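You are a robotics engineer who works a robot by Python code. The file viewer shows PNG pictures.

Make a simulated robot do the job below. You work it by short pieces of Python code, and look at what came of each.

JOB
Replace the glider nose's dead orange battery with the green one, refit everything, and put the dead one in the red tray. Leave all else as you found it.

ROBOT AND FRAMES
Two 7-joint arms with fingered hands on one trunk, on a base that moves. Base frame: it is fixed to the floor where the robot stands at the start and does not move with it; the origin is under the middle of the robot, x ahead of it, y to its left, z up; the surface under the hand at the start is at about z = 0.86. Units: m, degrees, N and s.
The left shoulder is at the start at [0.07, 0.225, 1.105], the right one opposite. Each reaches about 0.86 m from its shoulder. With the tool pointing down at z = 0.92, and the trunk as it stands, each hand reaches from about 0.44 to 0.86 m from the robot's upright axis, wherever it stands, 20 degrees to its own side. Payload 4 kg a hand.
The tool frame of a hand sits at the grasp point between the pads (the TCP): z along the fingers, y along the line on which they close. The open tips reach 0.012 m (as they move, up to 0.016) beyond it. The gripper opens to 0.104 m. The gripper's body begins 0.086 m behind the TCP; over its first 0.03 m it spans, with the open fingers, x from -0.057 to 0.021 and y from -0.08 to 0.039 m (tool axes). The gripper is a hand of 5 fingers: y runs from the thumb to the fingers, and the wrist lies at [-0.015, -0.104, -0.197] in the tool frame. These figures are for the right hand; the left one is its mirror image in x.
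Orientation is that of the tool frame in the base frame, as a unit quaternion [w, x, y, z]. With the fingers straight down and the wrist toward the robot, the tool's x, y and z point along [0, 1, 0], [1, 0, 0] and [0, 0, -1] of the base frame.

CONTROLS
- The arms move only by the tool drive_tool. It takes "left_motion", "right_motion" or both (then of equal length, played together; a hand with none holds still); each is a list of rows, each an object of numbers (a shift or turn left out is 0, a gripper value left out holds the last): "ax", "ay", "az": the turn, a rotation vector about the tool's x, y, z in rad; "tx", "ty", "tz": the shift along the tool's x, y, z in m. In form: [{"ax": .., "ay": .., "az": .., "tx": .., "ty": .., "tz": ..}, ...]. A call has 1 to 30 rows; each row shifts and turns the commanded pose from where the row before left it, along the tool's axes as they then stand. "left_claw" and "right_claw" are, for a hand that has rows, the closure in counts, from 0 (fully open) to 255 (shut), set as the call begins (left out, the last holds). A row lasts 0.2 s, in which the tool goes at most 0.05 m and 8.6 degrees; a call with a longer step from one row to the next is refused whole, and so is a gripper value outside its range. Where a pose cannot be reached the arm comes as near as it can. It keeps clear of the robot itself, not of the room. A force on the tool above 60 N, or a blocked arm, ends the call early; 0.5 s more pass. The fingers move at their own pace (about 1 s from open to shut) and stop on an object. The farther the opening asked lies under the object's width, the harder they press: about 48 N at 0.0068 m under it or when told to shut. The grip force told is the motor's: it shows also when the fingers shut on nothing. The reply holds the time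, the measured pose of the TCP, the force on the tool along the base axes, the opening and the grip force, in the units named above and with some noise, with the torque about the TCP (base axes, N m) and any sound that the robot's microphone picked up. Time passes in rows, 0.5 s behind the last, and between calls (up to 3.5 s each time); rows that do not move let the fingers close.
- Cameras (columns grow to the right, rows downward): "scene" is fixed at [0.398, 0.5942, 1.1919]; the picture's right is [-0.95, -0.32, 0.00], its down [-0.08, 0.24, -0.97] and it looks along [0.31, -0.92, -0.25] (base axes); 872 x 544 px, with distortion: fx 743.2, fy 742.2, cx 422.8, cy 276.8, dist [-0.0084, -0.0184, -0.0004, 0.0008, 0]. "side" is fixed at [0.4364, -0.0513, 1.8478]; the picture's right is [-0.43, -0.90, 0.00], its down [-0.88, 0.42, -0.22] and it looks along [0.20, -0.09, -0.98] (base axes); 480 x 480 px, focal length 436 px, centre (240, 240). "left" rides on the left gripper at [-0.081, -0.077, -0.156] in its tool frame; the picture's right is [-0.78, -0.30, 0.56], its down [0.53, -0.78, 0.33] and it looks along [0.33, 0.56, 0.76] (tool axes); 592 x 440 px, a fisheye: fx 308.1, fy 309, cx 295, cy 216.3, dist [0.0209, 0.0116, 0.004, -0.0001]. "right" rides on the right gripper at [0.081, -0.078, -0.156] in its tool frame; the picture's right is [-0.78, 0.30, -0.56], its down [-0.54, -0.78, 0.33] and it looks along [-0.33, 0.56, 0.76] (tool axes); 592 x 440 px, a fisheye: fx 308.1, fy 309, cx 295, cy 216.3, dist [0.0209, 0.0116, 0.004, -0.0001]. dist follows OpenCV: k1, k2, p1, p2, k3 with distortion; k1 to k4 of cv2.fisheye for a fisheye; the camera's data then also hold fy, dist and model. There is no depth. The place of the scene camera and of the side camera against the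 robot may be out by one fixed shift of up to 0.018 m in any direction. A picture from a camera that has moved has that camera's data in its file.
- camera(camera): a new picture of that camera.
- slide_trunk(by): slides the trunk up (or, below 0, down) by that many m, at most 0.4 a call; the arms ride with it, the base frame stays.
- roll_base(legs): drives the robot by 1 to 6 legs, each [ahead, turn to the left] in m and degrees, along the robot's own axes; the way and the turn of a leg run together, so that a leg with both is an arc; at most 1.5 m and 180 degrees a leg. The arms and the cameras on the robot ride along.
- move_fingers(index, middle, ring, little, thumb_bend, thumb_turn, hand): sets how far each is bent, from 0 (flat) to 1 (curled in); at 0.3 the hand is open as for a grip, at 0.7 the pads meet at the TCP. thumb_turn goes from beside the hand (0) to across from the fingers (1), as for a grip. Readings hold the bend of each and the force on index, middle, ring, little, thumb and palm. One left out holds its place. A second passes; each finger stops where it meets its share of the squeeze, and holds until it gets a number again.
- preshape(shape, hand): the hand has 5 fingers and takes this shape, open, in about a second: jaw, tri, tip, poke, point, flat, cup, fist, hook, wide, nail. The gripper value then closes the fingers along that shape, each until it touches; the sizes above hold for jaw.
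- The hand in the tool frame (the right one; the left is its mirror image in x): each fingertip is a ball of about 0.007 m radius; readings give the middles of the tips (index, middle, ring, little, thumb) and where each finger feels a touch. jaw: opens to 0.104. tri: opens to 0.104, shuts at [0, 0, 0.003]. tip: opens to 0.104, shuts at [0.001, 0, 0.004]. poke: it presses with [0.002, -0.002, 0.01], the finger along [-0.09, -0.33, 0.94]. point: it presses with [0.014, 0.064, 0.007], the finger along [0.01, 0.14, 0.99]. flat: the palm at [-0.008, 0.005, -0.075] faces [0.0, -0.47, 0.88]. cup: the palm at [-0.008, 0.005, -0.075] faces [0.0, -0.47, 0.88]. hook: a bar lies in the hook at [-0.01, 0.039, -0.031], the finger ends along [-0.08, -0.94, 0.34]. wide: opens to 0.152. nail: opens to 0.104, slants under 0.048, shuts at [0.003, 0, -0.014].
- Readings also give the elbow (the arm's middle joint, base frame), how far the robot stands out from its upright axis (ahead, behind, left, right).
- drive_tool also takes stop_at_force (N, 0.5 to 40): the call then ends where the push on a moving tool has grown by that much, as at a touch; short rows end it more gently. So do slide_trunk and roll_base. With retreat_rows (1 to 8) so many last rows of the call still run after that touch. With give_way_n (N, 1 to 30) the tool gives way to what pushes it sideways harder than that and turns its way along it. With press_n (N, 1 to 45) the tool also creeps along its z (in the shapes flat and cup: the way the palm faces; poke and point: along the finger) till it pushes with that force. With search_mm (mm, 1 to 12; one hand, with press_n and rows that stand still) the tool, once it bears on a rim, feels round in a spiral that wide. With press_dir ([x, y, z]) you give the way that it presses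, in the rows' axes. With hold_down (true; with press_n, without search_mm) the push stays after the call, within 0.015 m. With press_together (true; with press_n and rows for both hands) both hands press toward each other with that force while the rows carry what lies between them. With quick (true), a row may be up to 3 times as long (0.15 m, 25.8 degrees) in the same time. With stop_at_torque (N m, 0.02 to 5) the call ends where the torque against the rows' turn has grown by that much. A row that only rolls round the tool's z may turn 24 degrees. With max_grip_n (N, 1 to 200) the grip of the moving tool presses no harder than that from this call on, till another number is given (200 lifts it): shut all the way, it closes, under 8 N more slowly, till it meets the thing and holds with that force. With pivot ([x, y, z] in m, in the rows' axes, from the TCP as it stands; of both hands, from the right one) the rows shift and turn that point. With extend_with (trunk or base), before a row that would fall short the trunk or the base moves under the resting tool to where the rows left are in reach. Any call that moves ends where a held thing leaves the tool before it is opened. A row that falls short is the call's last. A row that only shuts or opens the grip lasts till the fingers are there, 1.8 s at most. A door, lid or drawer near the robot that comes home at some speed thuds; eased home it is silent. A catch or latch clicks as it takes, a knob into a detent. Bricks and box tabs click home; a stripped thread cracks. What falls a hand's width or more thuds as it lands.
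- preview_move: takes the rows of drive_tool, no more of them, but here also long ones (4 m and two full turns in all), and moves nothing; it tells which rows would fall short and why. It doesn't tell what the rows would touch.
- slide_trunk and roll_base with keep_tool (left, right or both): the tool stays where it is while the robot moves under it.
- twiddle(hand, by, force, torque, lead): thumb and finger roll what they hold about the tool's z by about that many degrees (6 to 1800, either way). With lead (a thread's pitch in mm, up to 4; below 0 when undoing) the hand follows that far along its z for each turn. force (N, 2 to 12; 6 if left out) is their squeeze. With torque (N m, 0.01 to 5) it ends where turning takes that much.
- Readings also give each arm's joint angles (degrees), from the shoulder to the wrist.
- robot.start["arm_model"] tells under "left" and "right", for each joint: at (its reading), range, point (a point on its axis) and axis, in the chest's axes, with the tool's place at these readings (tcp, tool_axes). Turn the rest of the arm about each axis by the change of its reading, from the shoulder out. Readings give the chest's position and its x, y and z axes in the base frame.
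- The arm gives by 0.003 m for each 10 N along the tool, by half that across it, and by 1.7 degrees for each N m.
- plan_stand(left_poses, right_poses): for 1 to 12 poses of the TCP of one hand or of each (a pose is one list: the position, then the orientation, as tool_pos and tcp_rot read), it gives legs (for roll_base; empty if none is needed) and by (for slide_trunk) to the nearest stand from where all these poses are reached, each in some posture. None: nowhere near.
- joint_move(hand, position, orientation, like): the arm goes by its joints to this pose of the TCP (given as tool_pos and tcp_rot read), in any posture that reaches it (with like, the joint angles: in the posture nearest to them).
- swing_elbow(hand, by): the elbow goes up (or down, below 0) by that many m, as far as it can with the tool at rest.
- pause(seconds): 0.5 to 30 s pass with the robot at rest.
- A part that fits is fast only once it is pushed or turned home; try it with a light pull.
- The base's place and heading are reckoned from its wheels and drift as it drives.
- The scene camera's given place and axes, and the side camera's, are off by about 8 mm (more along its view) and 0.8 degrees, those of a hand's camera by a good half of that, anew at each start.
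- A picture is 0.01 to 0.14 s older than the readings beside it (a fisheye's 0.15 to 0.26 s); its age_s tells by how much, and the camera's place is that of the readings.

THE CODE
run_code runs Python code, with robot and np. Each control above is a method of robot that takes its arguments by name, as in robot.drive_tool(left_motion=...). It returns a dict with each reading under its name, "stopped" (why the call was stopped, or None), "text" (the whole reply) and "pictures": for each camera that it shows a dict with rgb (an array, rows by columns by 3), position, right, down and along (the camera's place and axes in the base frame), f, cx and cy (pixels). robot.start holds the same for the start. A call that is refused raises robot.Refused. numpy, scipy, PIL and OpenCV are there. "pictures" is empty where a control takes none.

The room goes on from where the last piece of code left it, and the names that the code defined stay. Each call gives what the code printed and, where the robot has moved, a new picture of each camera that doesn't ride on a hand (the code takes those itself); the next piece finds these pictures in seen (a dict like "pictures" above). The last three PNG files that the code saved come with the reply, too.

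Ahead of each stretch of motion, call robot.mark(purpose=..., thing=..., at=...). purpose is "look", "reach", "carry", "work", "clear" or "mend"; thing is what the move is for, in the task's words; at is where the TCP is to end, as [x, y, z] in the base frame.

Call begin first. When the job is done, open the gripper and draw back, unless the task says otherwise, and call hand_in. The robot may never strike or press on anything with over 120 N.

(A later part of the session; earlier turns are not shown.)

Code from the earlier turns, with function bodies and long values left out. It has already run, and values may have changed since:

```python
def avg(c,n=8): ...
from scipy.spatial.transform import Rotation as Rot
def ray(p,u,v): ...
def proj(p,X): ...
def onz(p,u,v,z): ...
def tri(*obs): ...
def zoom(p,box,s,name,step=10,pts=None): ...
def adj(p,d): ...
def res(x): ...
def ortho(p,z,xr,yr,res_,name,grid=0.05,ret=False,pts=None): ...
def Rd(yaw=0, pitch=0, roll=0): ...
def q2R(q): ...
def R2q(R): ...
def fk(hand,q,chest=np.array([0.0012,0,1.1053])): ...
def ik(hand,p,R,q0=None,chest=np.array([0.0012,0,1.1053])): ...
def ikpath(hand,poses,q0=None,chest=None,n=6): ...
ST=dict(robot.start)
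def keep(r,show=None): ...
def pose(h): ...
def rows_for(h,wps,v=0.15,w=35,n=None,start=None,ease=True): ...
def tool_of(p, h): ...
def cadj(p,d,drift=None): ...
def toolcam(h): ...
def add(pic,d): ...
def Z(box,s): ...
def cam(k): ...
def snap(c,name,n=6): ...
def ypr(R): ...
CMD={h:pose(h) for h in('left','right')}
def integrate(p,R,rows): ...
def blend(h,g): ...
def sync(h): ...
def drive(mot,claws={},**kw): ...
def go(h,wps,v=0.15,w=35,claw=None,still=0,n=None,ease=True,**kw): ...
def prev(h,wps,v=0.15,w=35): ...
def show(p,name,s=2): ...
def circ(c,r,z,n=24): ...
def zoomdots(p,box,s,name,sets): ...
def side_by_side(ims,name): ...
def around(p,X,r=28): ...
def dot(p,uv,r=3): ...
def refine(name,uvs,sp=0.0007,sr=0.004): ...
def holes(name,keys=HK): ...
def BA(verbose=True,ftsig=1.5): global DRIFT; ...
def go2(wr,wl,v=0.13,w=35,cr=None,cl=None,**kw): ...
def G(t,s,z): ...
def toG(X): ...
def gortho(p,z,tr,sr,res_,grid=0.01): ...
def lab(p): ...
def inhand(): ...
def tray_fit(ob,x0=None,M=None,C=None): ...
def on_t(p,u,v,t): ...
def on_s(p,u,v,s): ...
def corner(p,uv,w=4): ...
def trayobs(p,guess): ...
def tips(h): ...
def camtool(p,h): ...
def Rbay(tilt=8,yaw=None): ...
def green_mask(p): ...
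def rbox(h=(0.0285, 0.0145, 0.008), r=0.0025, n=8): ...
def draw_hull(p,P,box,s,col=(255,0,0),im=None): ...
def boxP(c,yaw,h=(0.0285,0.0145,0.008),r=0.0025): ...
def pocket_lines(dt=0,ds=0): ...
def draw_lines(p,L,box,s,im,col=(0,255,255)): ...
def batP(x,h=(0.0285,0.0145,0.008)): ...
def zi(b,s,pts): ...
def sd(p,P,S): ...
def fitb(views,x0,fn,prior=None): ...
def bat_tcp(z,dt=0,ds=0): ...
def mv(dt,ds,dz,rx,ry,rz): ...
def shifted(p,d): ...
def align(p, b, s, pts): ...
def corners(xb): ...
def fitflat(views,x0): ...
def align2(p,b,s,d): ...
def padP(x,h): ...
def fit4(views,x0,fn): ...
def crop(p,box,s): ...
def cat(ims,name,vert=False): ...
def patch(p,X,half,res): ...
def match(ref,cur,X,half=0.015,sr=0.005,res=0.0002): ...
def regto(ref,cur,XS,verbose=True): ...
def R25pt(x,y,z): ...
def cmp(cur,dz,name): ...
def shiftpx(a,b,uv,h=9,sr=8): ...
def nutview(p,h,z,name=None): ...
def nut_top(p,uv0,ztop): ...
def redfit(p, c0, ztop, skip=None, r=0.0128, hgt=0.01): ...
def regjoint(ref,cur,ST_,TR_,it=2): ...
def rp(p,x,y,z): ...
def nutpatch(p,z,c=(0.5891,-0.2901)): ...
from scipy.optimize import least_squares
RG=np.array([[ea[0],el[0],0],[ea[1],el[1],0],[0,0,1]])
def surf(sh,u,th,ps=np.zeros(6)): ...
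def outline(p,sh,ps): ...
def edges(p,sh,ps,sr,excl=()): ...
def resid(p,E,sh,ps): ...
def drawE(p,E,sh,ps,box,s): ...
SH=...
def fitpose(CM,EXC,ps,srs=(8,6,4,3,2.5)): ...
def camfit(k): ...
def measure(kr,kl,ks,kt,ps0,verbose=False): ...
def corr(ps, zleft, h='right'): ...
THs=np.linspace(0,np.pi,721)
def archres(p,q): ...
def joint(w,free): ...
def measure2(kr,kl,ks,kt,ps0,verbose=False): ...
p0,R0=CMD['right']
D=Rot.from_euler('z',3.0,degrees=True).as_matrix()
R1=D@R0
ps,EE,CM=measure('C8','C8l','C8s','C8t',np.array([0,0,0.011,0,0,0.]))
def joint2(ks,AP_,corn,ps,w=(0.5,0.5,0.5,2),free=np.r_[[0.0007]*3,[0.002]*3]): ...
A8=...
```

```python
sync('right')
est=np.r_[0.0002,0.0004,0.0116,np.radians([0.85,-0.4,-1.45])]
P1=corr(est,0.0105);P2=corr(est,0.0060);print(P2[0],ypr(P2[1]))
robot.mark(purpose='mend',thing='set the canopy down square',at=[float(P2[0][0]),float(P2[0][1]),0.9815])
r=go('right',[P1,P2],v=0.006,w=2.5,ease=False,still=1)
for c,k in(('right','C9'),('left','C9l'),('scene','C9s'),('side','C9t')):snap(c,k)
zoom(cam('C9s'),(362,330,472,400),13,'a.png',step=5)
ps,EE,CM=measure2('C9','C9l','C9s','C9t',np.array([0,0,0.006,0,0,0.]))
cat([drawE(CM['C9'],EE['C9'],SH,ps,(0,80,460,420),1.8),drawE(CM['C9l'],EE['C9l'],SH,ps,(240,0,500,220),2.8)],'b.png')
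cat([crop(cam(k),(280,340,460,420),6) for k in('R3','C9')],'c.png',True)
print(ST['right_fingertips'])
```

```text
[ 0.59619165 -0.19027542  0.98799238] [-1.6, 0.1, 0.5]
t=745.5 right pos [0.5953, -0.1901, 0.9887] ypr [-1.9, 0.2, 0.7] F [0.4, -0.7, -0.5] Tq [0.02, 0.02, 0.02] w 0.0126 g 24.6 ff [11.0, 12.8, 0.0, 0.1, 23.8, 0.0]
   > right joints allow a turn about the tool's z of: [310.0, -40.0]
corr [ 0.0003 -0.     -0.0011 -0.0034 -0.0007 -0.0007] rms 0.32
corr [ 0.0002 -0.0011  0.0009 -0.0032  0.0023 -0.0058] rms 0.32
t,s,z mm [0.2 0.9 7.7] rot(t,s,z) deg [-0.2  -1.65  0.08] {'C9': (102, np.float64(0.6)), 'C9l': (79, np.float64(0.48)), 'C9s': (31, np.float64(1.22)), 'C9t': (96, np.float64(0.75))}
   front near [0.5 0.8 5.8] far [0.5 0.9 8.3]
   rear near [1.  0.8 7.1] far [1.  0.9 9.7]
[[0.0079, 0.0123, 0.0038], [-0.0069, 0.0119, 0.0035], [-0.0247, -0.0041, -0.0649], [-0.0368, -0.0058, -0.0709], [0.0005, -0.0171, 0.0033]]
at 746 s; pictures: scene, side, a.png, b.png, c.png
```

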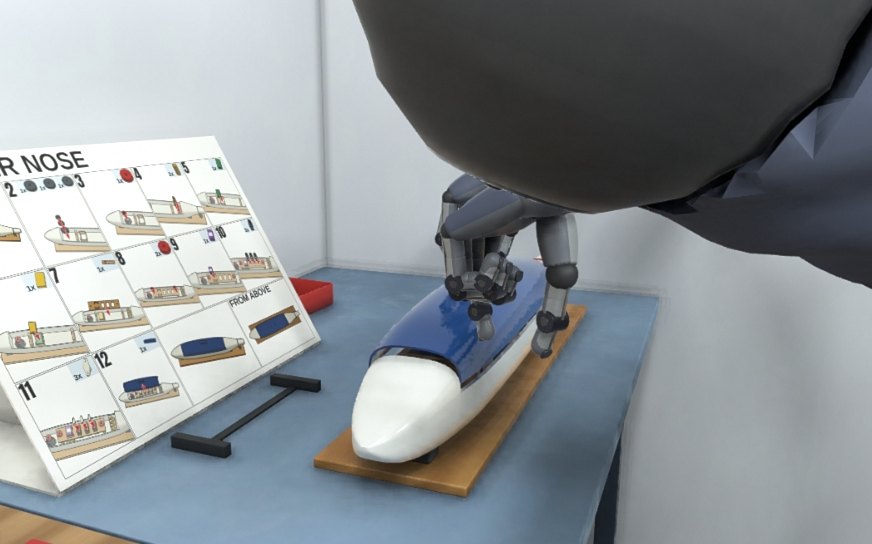

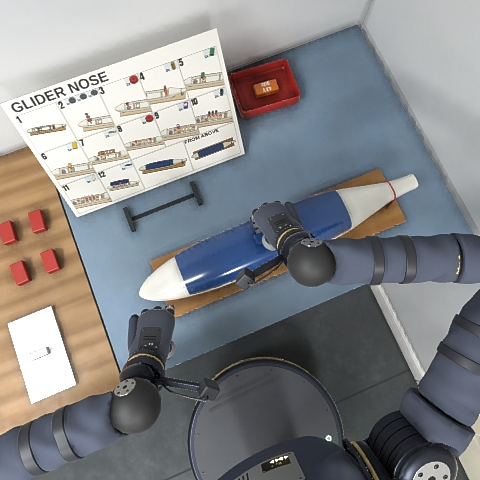

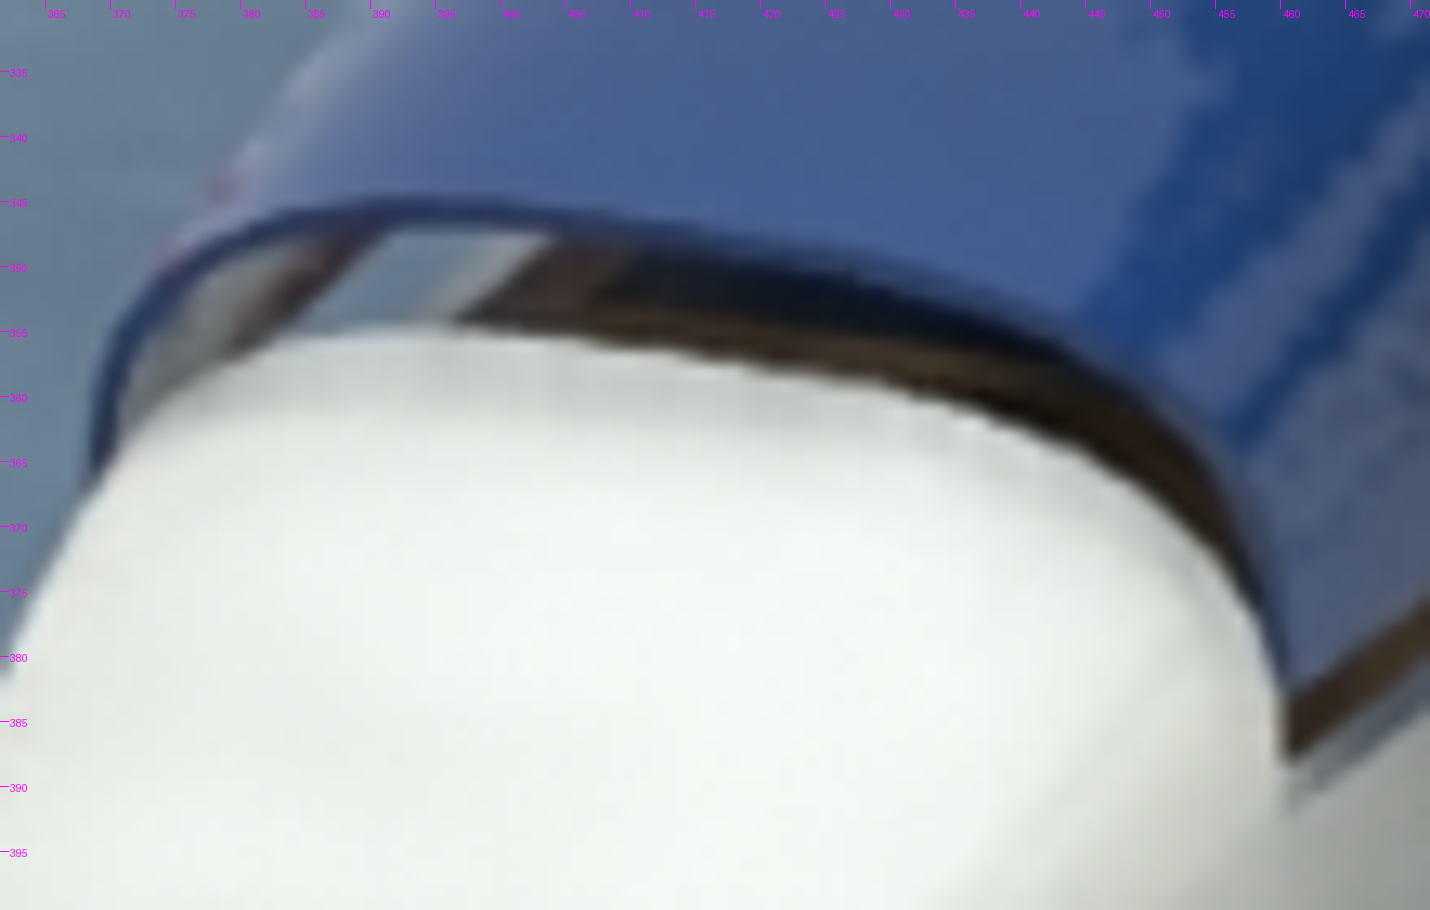

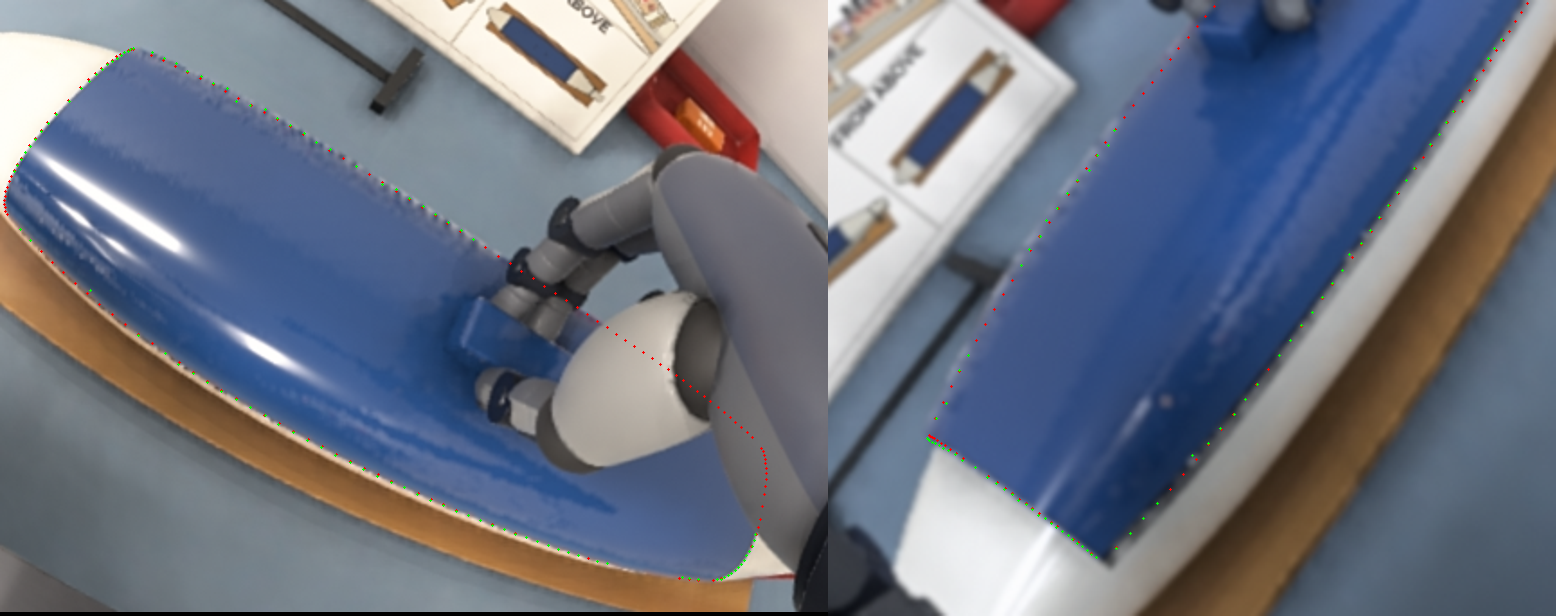

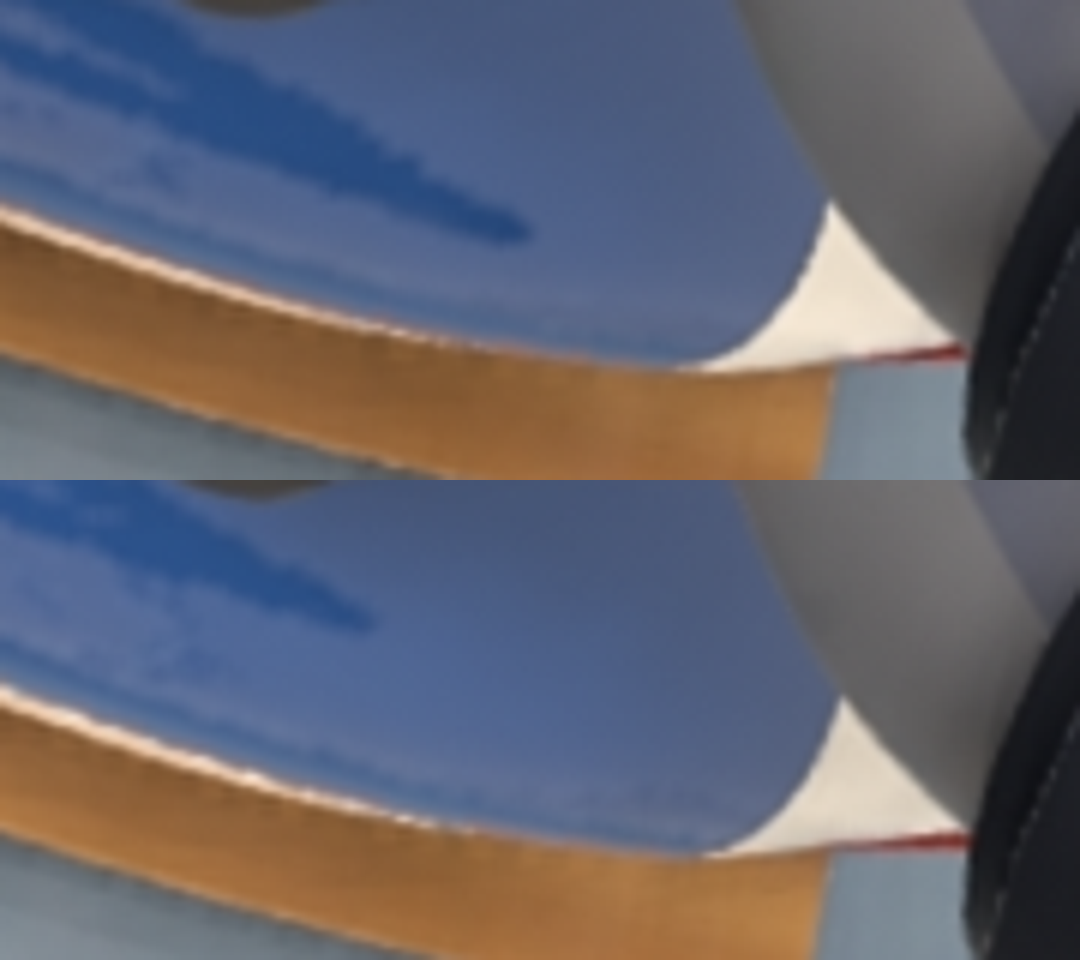

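```python
A9=np.array([(368.2,364),(368.7,358.5),(371,353),(376,348.6),(384,345.6),(394,344.6),(406,345.4),(418,347),(430,349.4),(441,353.5),(450,359),(456,365.5),(459.6,374)])
q=joint2(('C9','C9l','C9s','C9t'),A9,{-1:(460.7,383.4)},ps)
q_=joint2(('C9','C9l','C9s','C9t'),A9,{-1:(460.7,383.4)},ps,w=(0.5,0,0.5,2))
est=(q+q_)/2;est[1]-=0.0005
est[[0,5]]*=0.7
P2=corr(est,0.0035);print(P2[0],ypr(P2[1]))
r=go('right',[P2],v=0.005,w=2.5,ease=False,still=1)
for c,k in(('right','C10'),('left','C10l'),('scene','C10s'),('side','C10t')):snap(c,k)
zoom(cam('C10s'),(362,330,472,400),13,'a.png',step=5)
ps,EE,CM=measure2('C10','C10l','C10s','C10t',np.array([0,0,0.003,0,0,0.]))
cat([crop(cam(k),(280,340,460,420),6) for k in('R3','C10')],'c.png',True)
print(ST['right_fingertips'])
```

```text
t,s,z [0.8 1.  7.7] rot [ 0.47 -1.09  0.27] arch 0.33
t,s,z [0.7 0.9 7.5] rot [ 0.54 -0.97  0.19] arch 0.32
[ 0.59598894 -0.19039253  0.98408112] [-1.9, -0.9, 0.1]
t=746.8 right pos [0.5955, -0.19, 0.9848] ypr [-1.8, -0.7, 0.4] F [-0.6, -0.4, -0.3] Tq [0.0, 0.0, 0.0] w 0.0121 g 25.3 ff [11.0, 11.9, 0.0, 0.1, 23.0, 0.0]
   > right joints allow a turn about the tool's z of: [310.0, -40.0]
corr [ 0.     -0.0003 -0.0001 -0.0042 -0.0027 -0.0018] rms 0.3
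corr [ 0.0002 -0.0012  0.0011 -0.0033  0.0022 -0.0057] rms 0.33
t,s,z mm [-0.2  0.7  2.9] rot(t,s,z) deg [-1.31 -0.22 -0.9 ] {'C10': (106, np.float64(0.67)), 'C10l': (83, np.float64(0.69)), 'C10s': (29, np.float64(1.17)), 'C10t': (88, np.float64(0.65))}
   front near [ 2.8  0.8 -1.4] far [ 2.8 -0.5 -1.1]
   rear near [-3.  1.  7.] far [-3.  -0.4  7.4]
[[0.0073, 0.0134, 0.0041], [-0.0079, 0.0119, 0.0037], [-0.0247, -0.0041, -0.0649], [-0.0368, -0.0058, -0.0709], [0.0, -0.0156, 0.0028]]
at 747 s; pictures: scene, side, a.png, c.png
```

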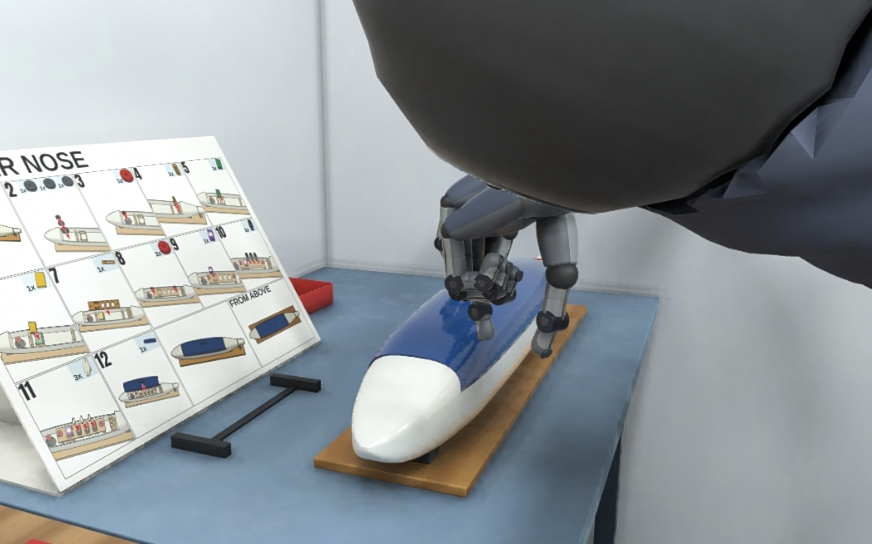

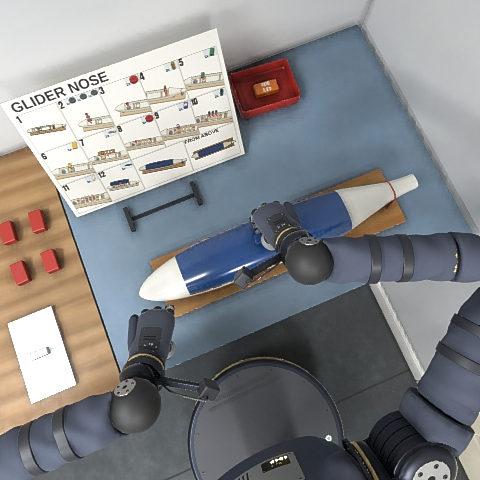

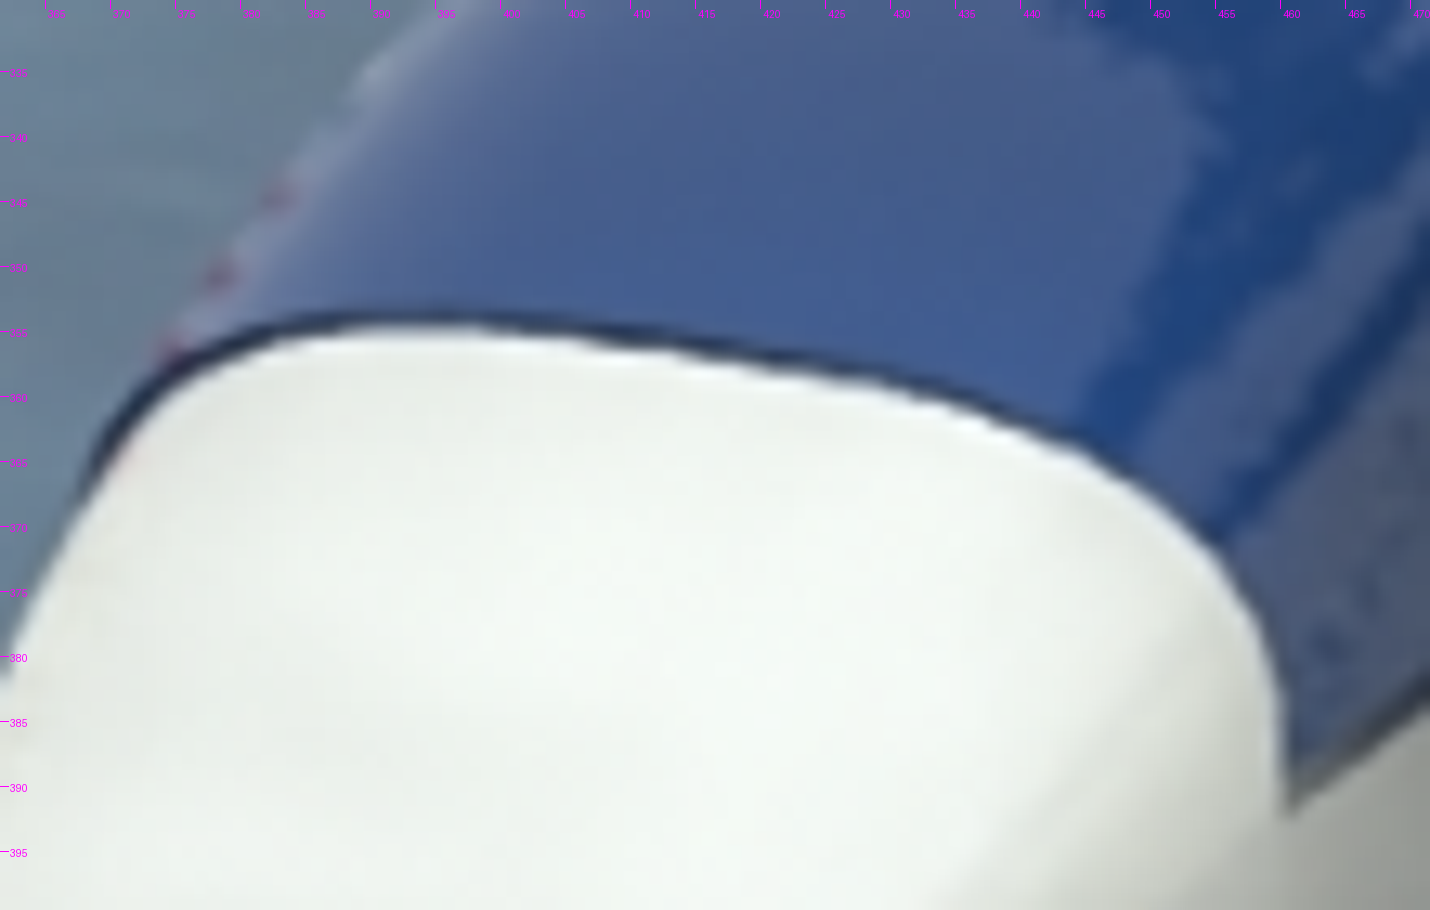

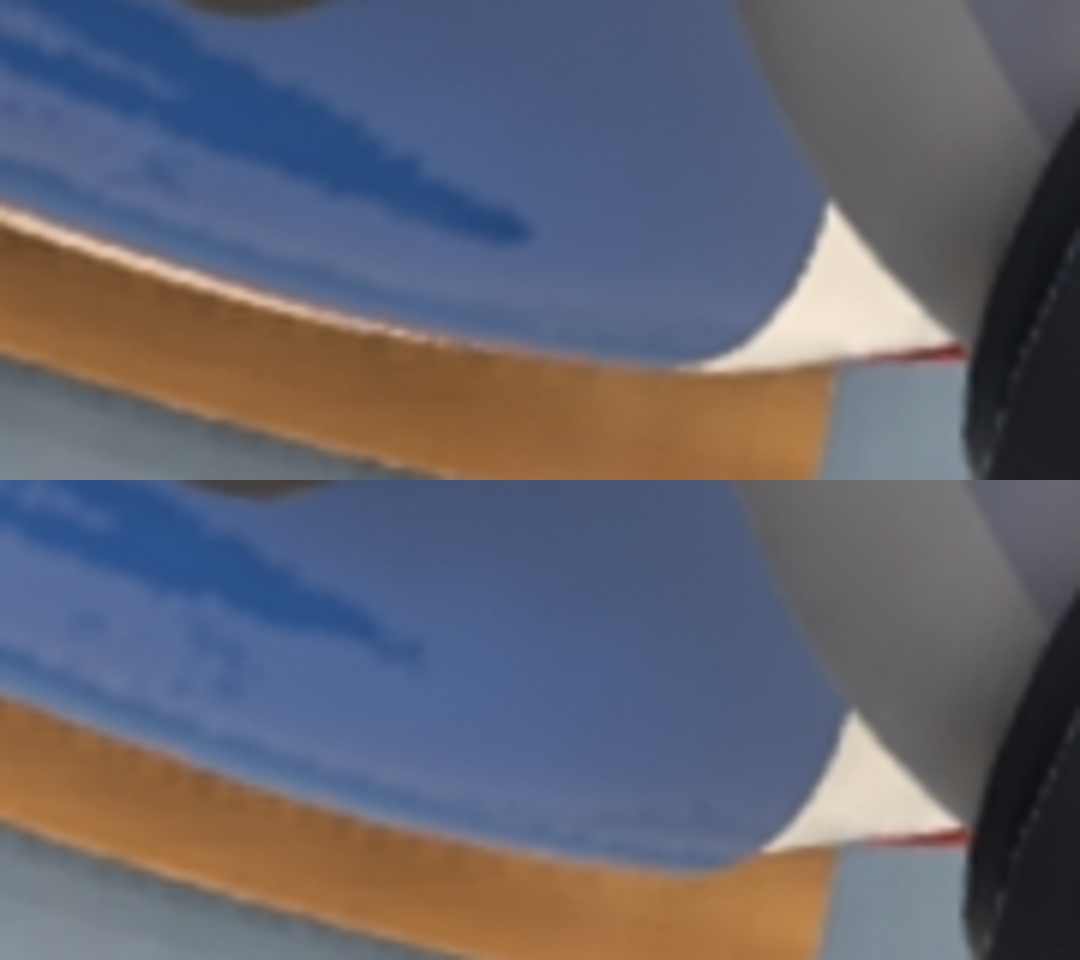

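```python
est=np.r_[-0.0003,0.0002,0.0034,np.radians([-1.0,-0.2,-0.75])]
P2=corr(est,0.0026);print(P2[0],ypr(P2[1]))
r=go('right',[P2],n=3,ease=True,still=1)
for c,k in(('right','C11'),('left','C11l'),('scene','C11s'),('side','C11t')):snap(c,k)
zoom(cam('C11s'),(362,330,472,400),13,'a.png',step=5)
ps,EE,CM=measure2('C11','C11l','C11s','C11t',np.array([0,0,0.003,0,0,0.]))
cat([crop(cam(k),(280,340,460,420),6) for k in('R3','C11')],'c.png',True)
print(ST['right_fingertips'])
```

```text
[ 0.59622618 -0.19105633  0.98350158] [-1.1, -1.0, 1.2]
t=747.7 right pos [0.5958, -0.1907, 0.9851] ypr [-1.5, -0.9, 1.0] F [-0.5, 0.4, -1.2] Tq [0.02, -0.06, 0.01] w 0.0121 g 24.7 ff [11.6, 12.0, 0.0, 0.0, 22.9, 0.0]
   > right joints allow a turn about the tool's z of: [310.0, -40.0]
corr [-0.0001 -0.0003 -0.     -0.0038 -0.0043 -0.002 ] rms 0.26
corr [ 0.0002 -0.0012  0.0011 -0.0033  0.0023 -0.0053] rms 0.29
t,s,z mm [0.5 0.7 1.9] rot(t,s,z) deg [-0.94  0.11 -0.31] {'C11': (97, np.float64(0.72)), 'C11l': (94, np.float64(0.55)), 'C11s': (27, np.float64(0.87)), 'C11t': (90, np.float64(0.66))}
   front near [ 1.4  0.6 -1. ] far [ 1.4  0.1 -1.2]
   rear near [-0.6  0.7  5.1] far [-0.6  0.2  4.9]
[[0.0073, 0.0134, 0.0041], [-0.0079, 0.0119, 0.0037], [-0.0247, -0.0041, -0.0649], [-0.0368, -0.0058, -0.0709], [0.0, -0.0156, 0.0028]]
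at 748 s; pictures: scene, side, a.png, c.png
```

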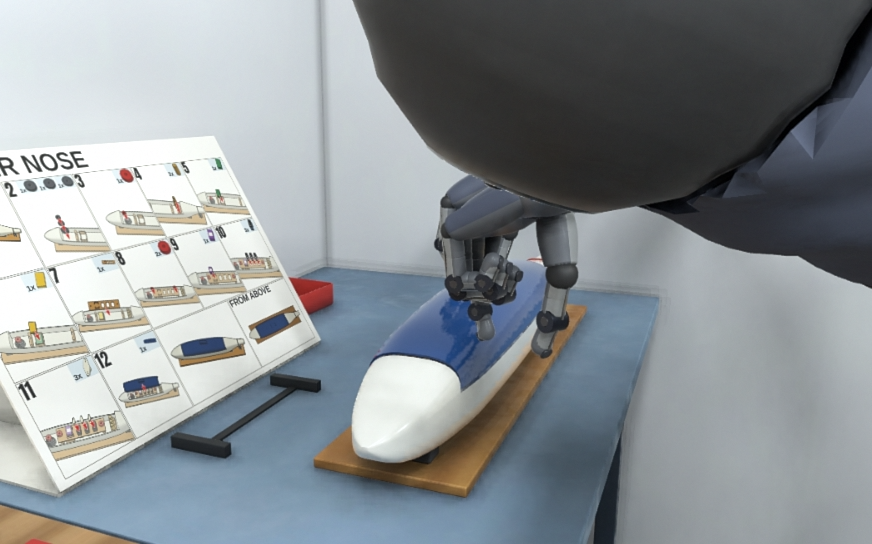

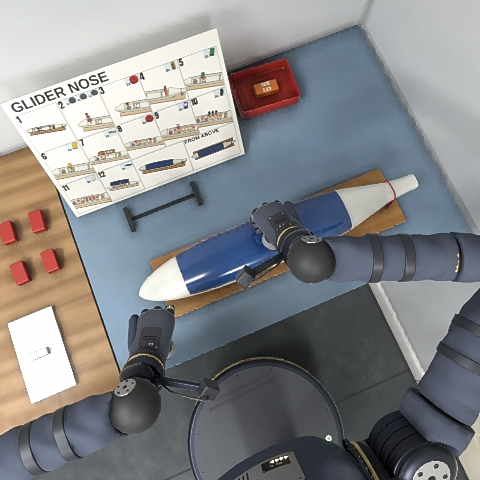

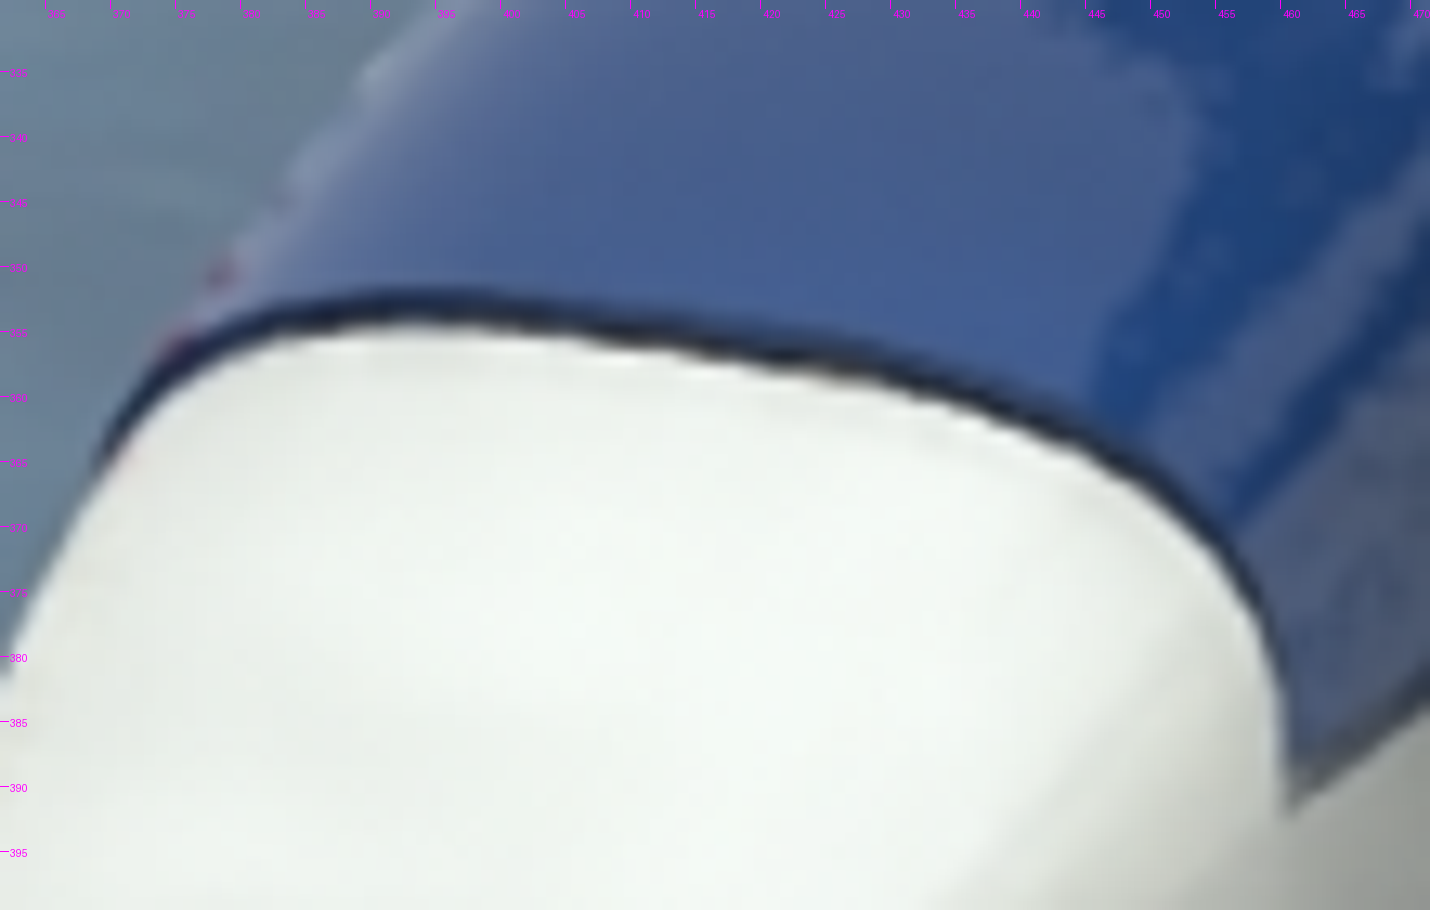

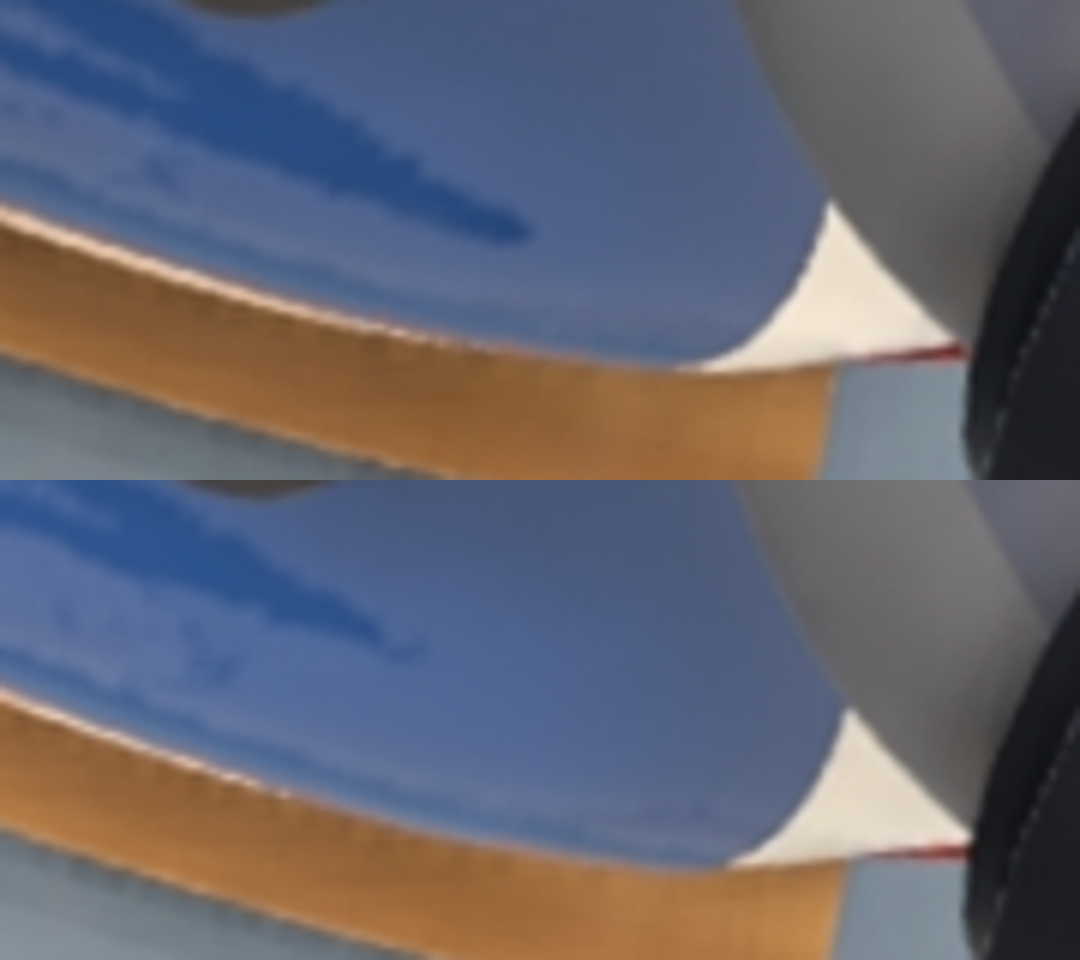

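```python
p0,R0=CMD['right'];print(p0,ypr(R0))
D=RG@Rot.from_euler('xz',[0.2,0.15],degrees=True).as_matrix()@RG.T
r=go('right',[(p0+np.array([-0.0002,0,-0.0038]),D@R0)],n=3,ease=False,still=1)
for c,k in(('right','C12'),('left','C12l'),('scene','C12s'),('side','C12t')):snap(c,k)
cat([crop(cam(k),(362,330,522,410),5) for k in('S','C12s')],'a.png')
ps,EE,CM=measure2('C12','C12l','C12s','C12t',np.array([0,0,0.0,0,0,0.]))
cat([crop(cam(k),(280,340,460,420),6) for k in('R3','C12')],'c.png',True)
print(ST['right_fingertips'])
```

```text
[ 0.59607702 -0.19093161  0.98406103] [-1.2, -1.0, 1.1]
t=748.7 right pos [0.5961, -0.1893, 0.9821] ypr [-1.0, -1.0, 1.3] F [1.0, -1.2, 2.9] Tq [-0.01, -0.07, 0.0] w 0.0121 g 24.7 ff [14.5, 12.4, 0.0, 0.0, 23.2, 0.1]
   > right joints allow a turn about the tool's z of: [310.0, -40.0]
   > heard: snap
corr [-0.0001  0.0003 -0.0003 -0.0049 -0.0028 -0.0023] rms 0.49
corr [ 0.0003 -0.0008  0.0006 -0.0028  0.0023 -0.0048] rms 0.36
t,s,z mm [0.7 0.9 0.6] rot(t,s,z) deg [-0.49  0.68 -0.12] {'C12': (109, np.float64(0.53)), 'C12l': (94, np.float64(0.36)), 'C12s': (26, np.float64(0.65)), 'C12t': (90, np.float64(0.61))}
   front near [ 0.8  0.8 -0.5] far [ 0.8  0.6 -1.5]
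   rear near [0.1 0.8 2.7] far [0.1 0.6 1.6]
[[0.0086, 0.0115, 0.0039], [-0.0079, 0.0119, 0.0037], [-0.0247, -0.0041, -0.0649], [-0.0368, -0.0058, -0.0709], [0.0012, -0.0175, 0.0032]]
at 749 s; pictures: scene, side, a.png, c.png
```

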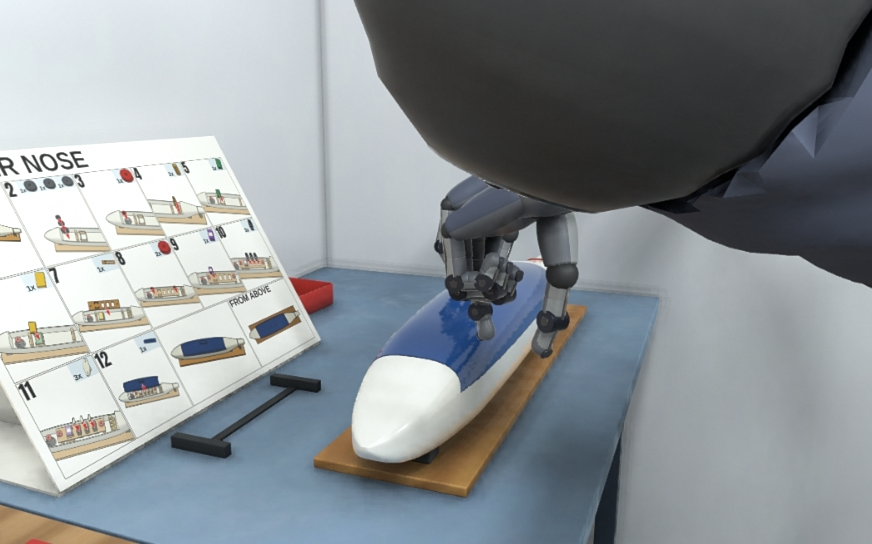

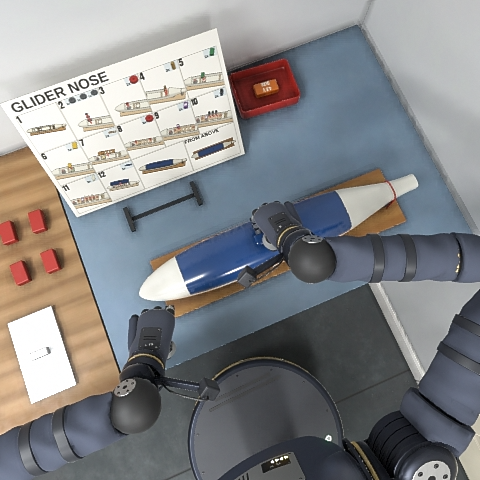

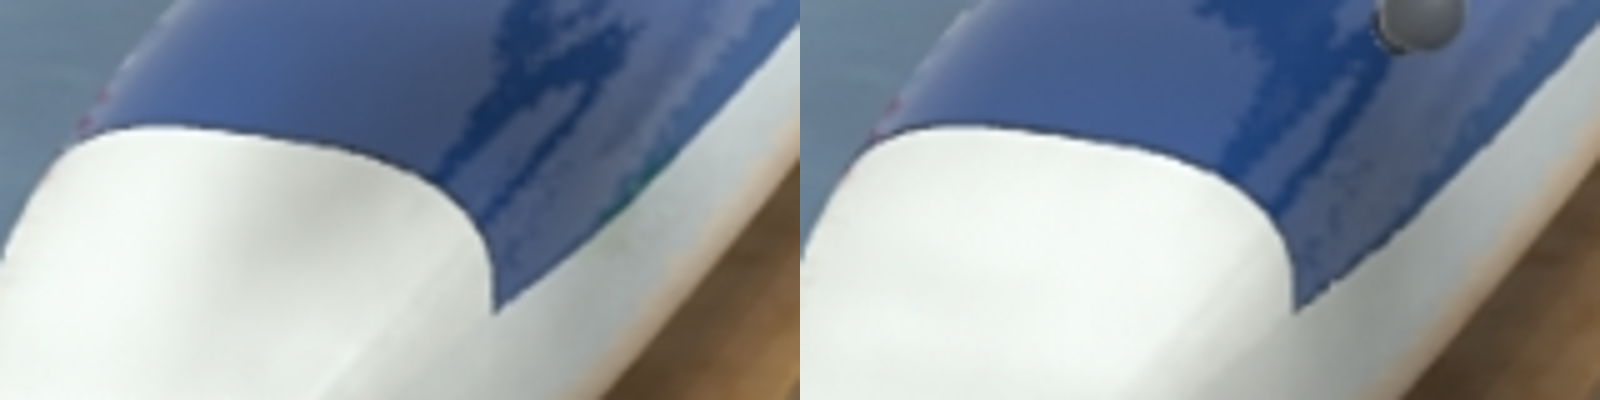

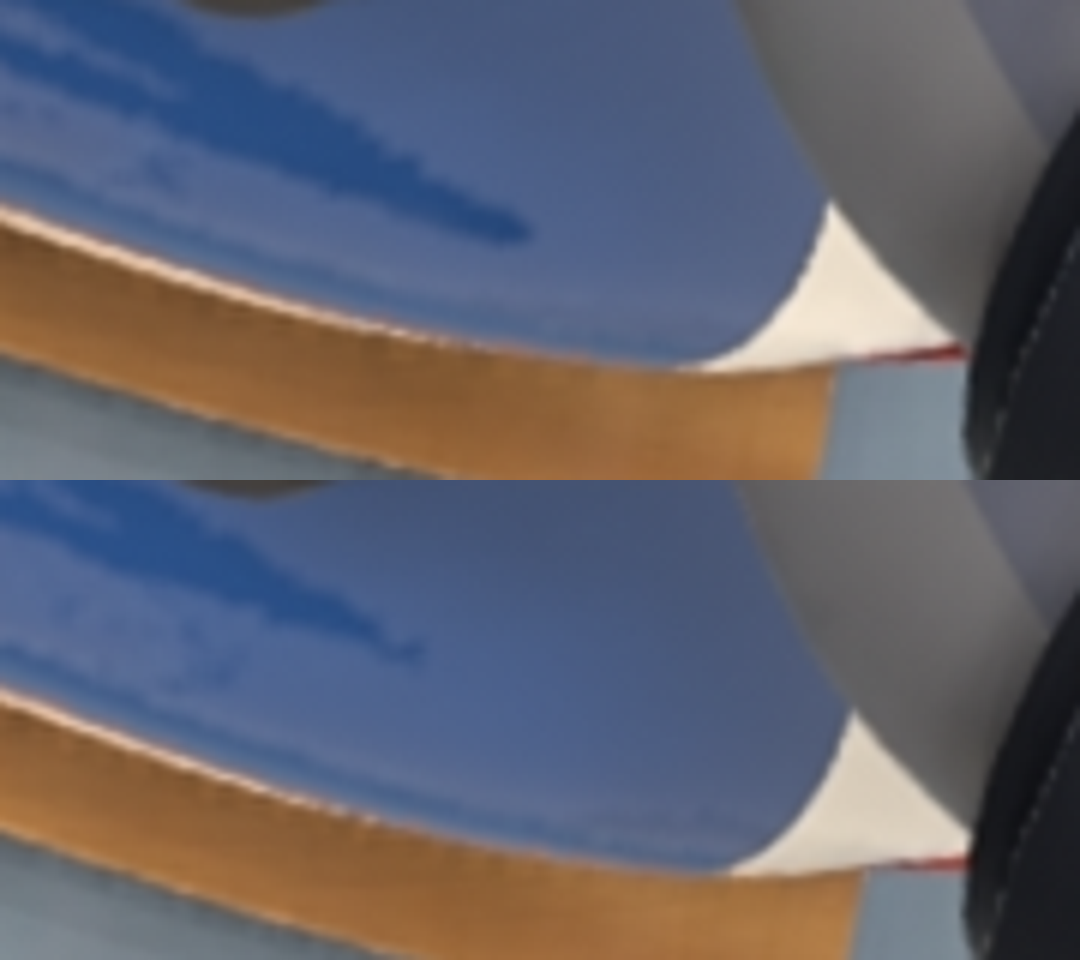

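```python
p0,R0=CMD['right']
robot.mark(purpose='work',thing='press the canopy home and try it with a light pull',at=[0.596,-0.190,0.982])
r=go('right',[(p0+np.array([0,0,-0.0022]),R0)],n=2,ease=False,still=2);print(ST['right_mean force'])
r=go('right',[(p0+np.array([0,0,0.0016]),R0)],n=3,ease=False,still=2);print(ST['right_mean force'],CMD['right'][0])
```

```text
t=749.5 right pos [0.596, -0.1891, 0.982] ypr [-1.0, -0.7, 1.5] F [2.2, -1.3, 5.6] Tq [-0.02, -0.12, -0.04] w 0.0127 g 25.4 ff [17.6, 12.9, 0.0, 0.0, 23.5, 0.0]
   > right joints allow a turn about the tool's z of: [310.0, -40.0]
[1.55, -1.59, 6.09]
t=750.6 right pos [0.5961, -0.1892, 0.9821] ypr [-0.8, -1.1, 1.4] F [0.6, 0.0, 1.6] Tq [0.0, -0.09, -0.04] w 0.0126 g 25.2 ff [14.7, 11.5, 0.0, 0.0, 23.7, 0.0]
   > right joints allow a turn about the tool's z of: [310.0, -40.0]
[-0.06, -0.38, 0.99] [ 0.59595506 -0.19032555  0.98194467]
at 751 s; pictures: scene, side
```

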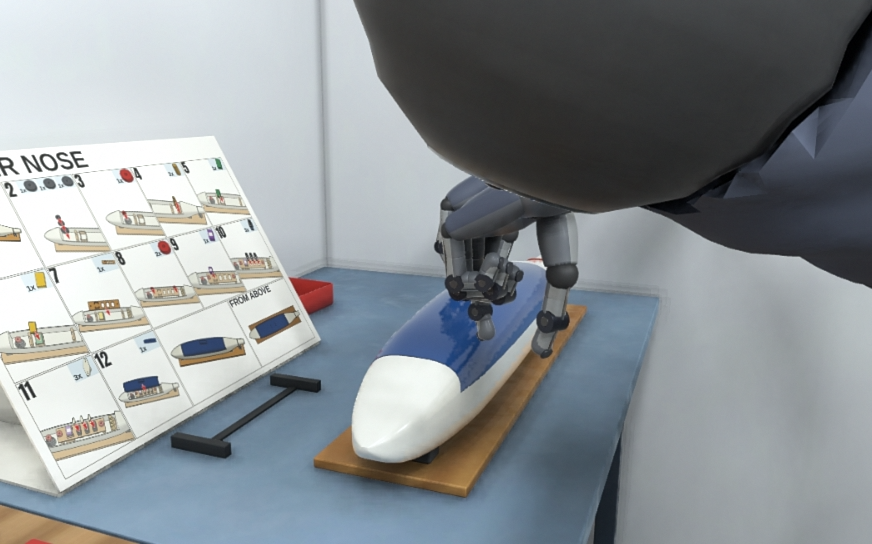

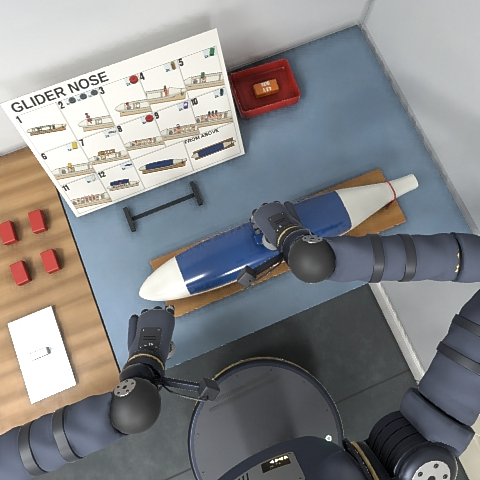

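```python
p0,R0=CMD['right']
r=go('right',[(p0+np.array([0,0,0.0020]),R0)],n=2,ease=False,still=3);print(ST['right_mean force'],CMD['right'][0])
snap('scene','C13s');snap('right','C13')
cat([crop(cam(k),(362,330,522,410),5) for k in('S','C13s')],'a.png')
```

```text
t=751.7 right pos [0.5962, -0.1887, 0.9824] ypr [-1.0, -1.1, 1.3] F [-1.4, -0.4, -3.8] Tq [0.01, -0.02, -0.06] w 0.0127 g 25.3 ff [12.2, 10.9, 0.0, 0.0, 23.5, 0.1]
   > right joints allow a turn about the tool's z of: [310.0, -40.0]
[0.1, -0.24, -3.98] [ 0.59595506 -0.19032555  0.98394467]
at 752 s; pictures: scene, side, a.png
```

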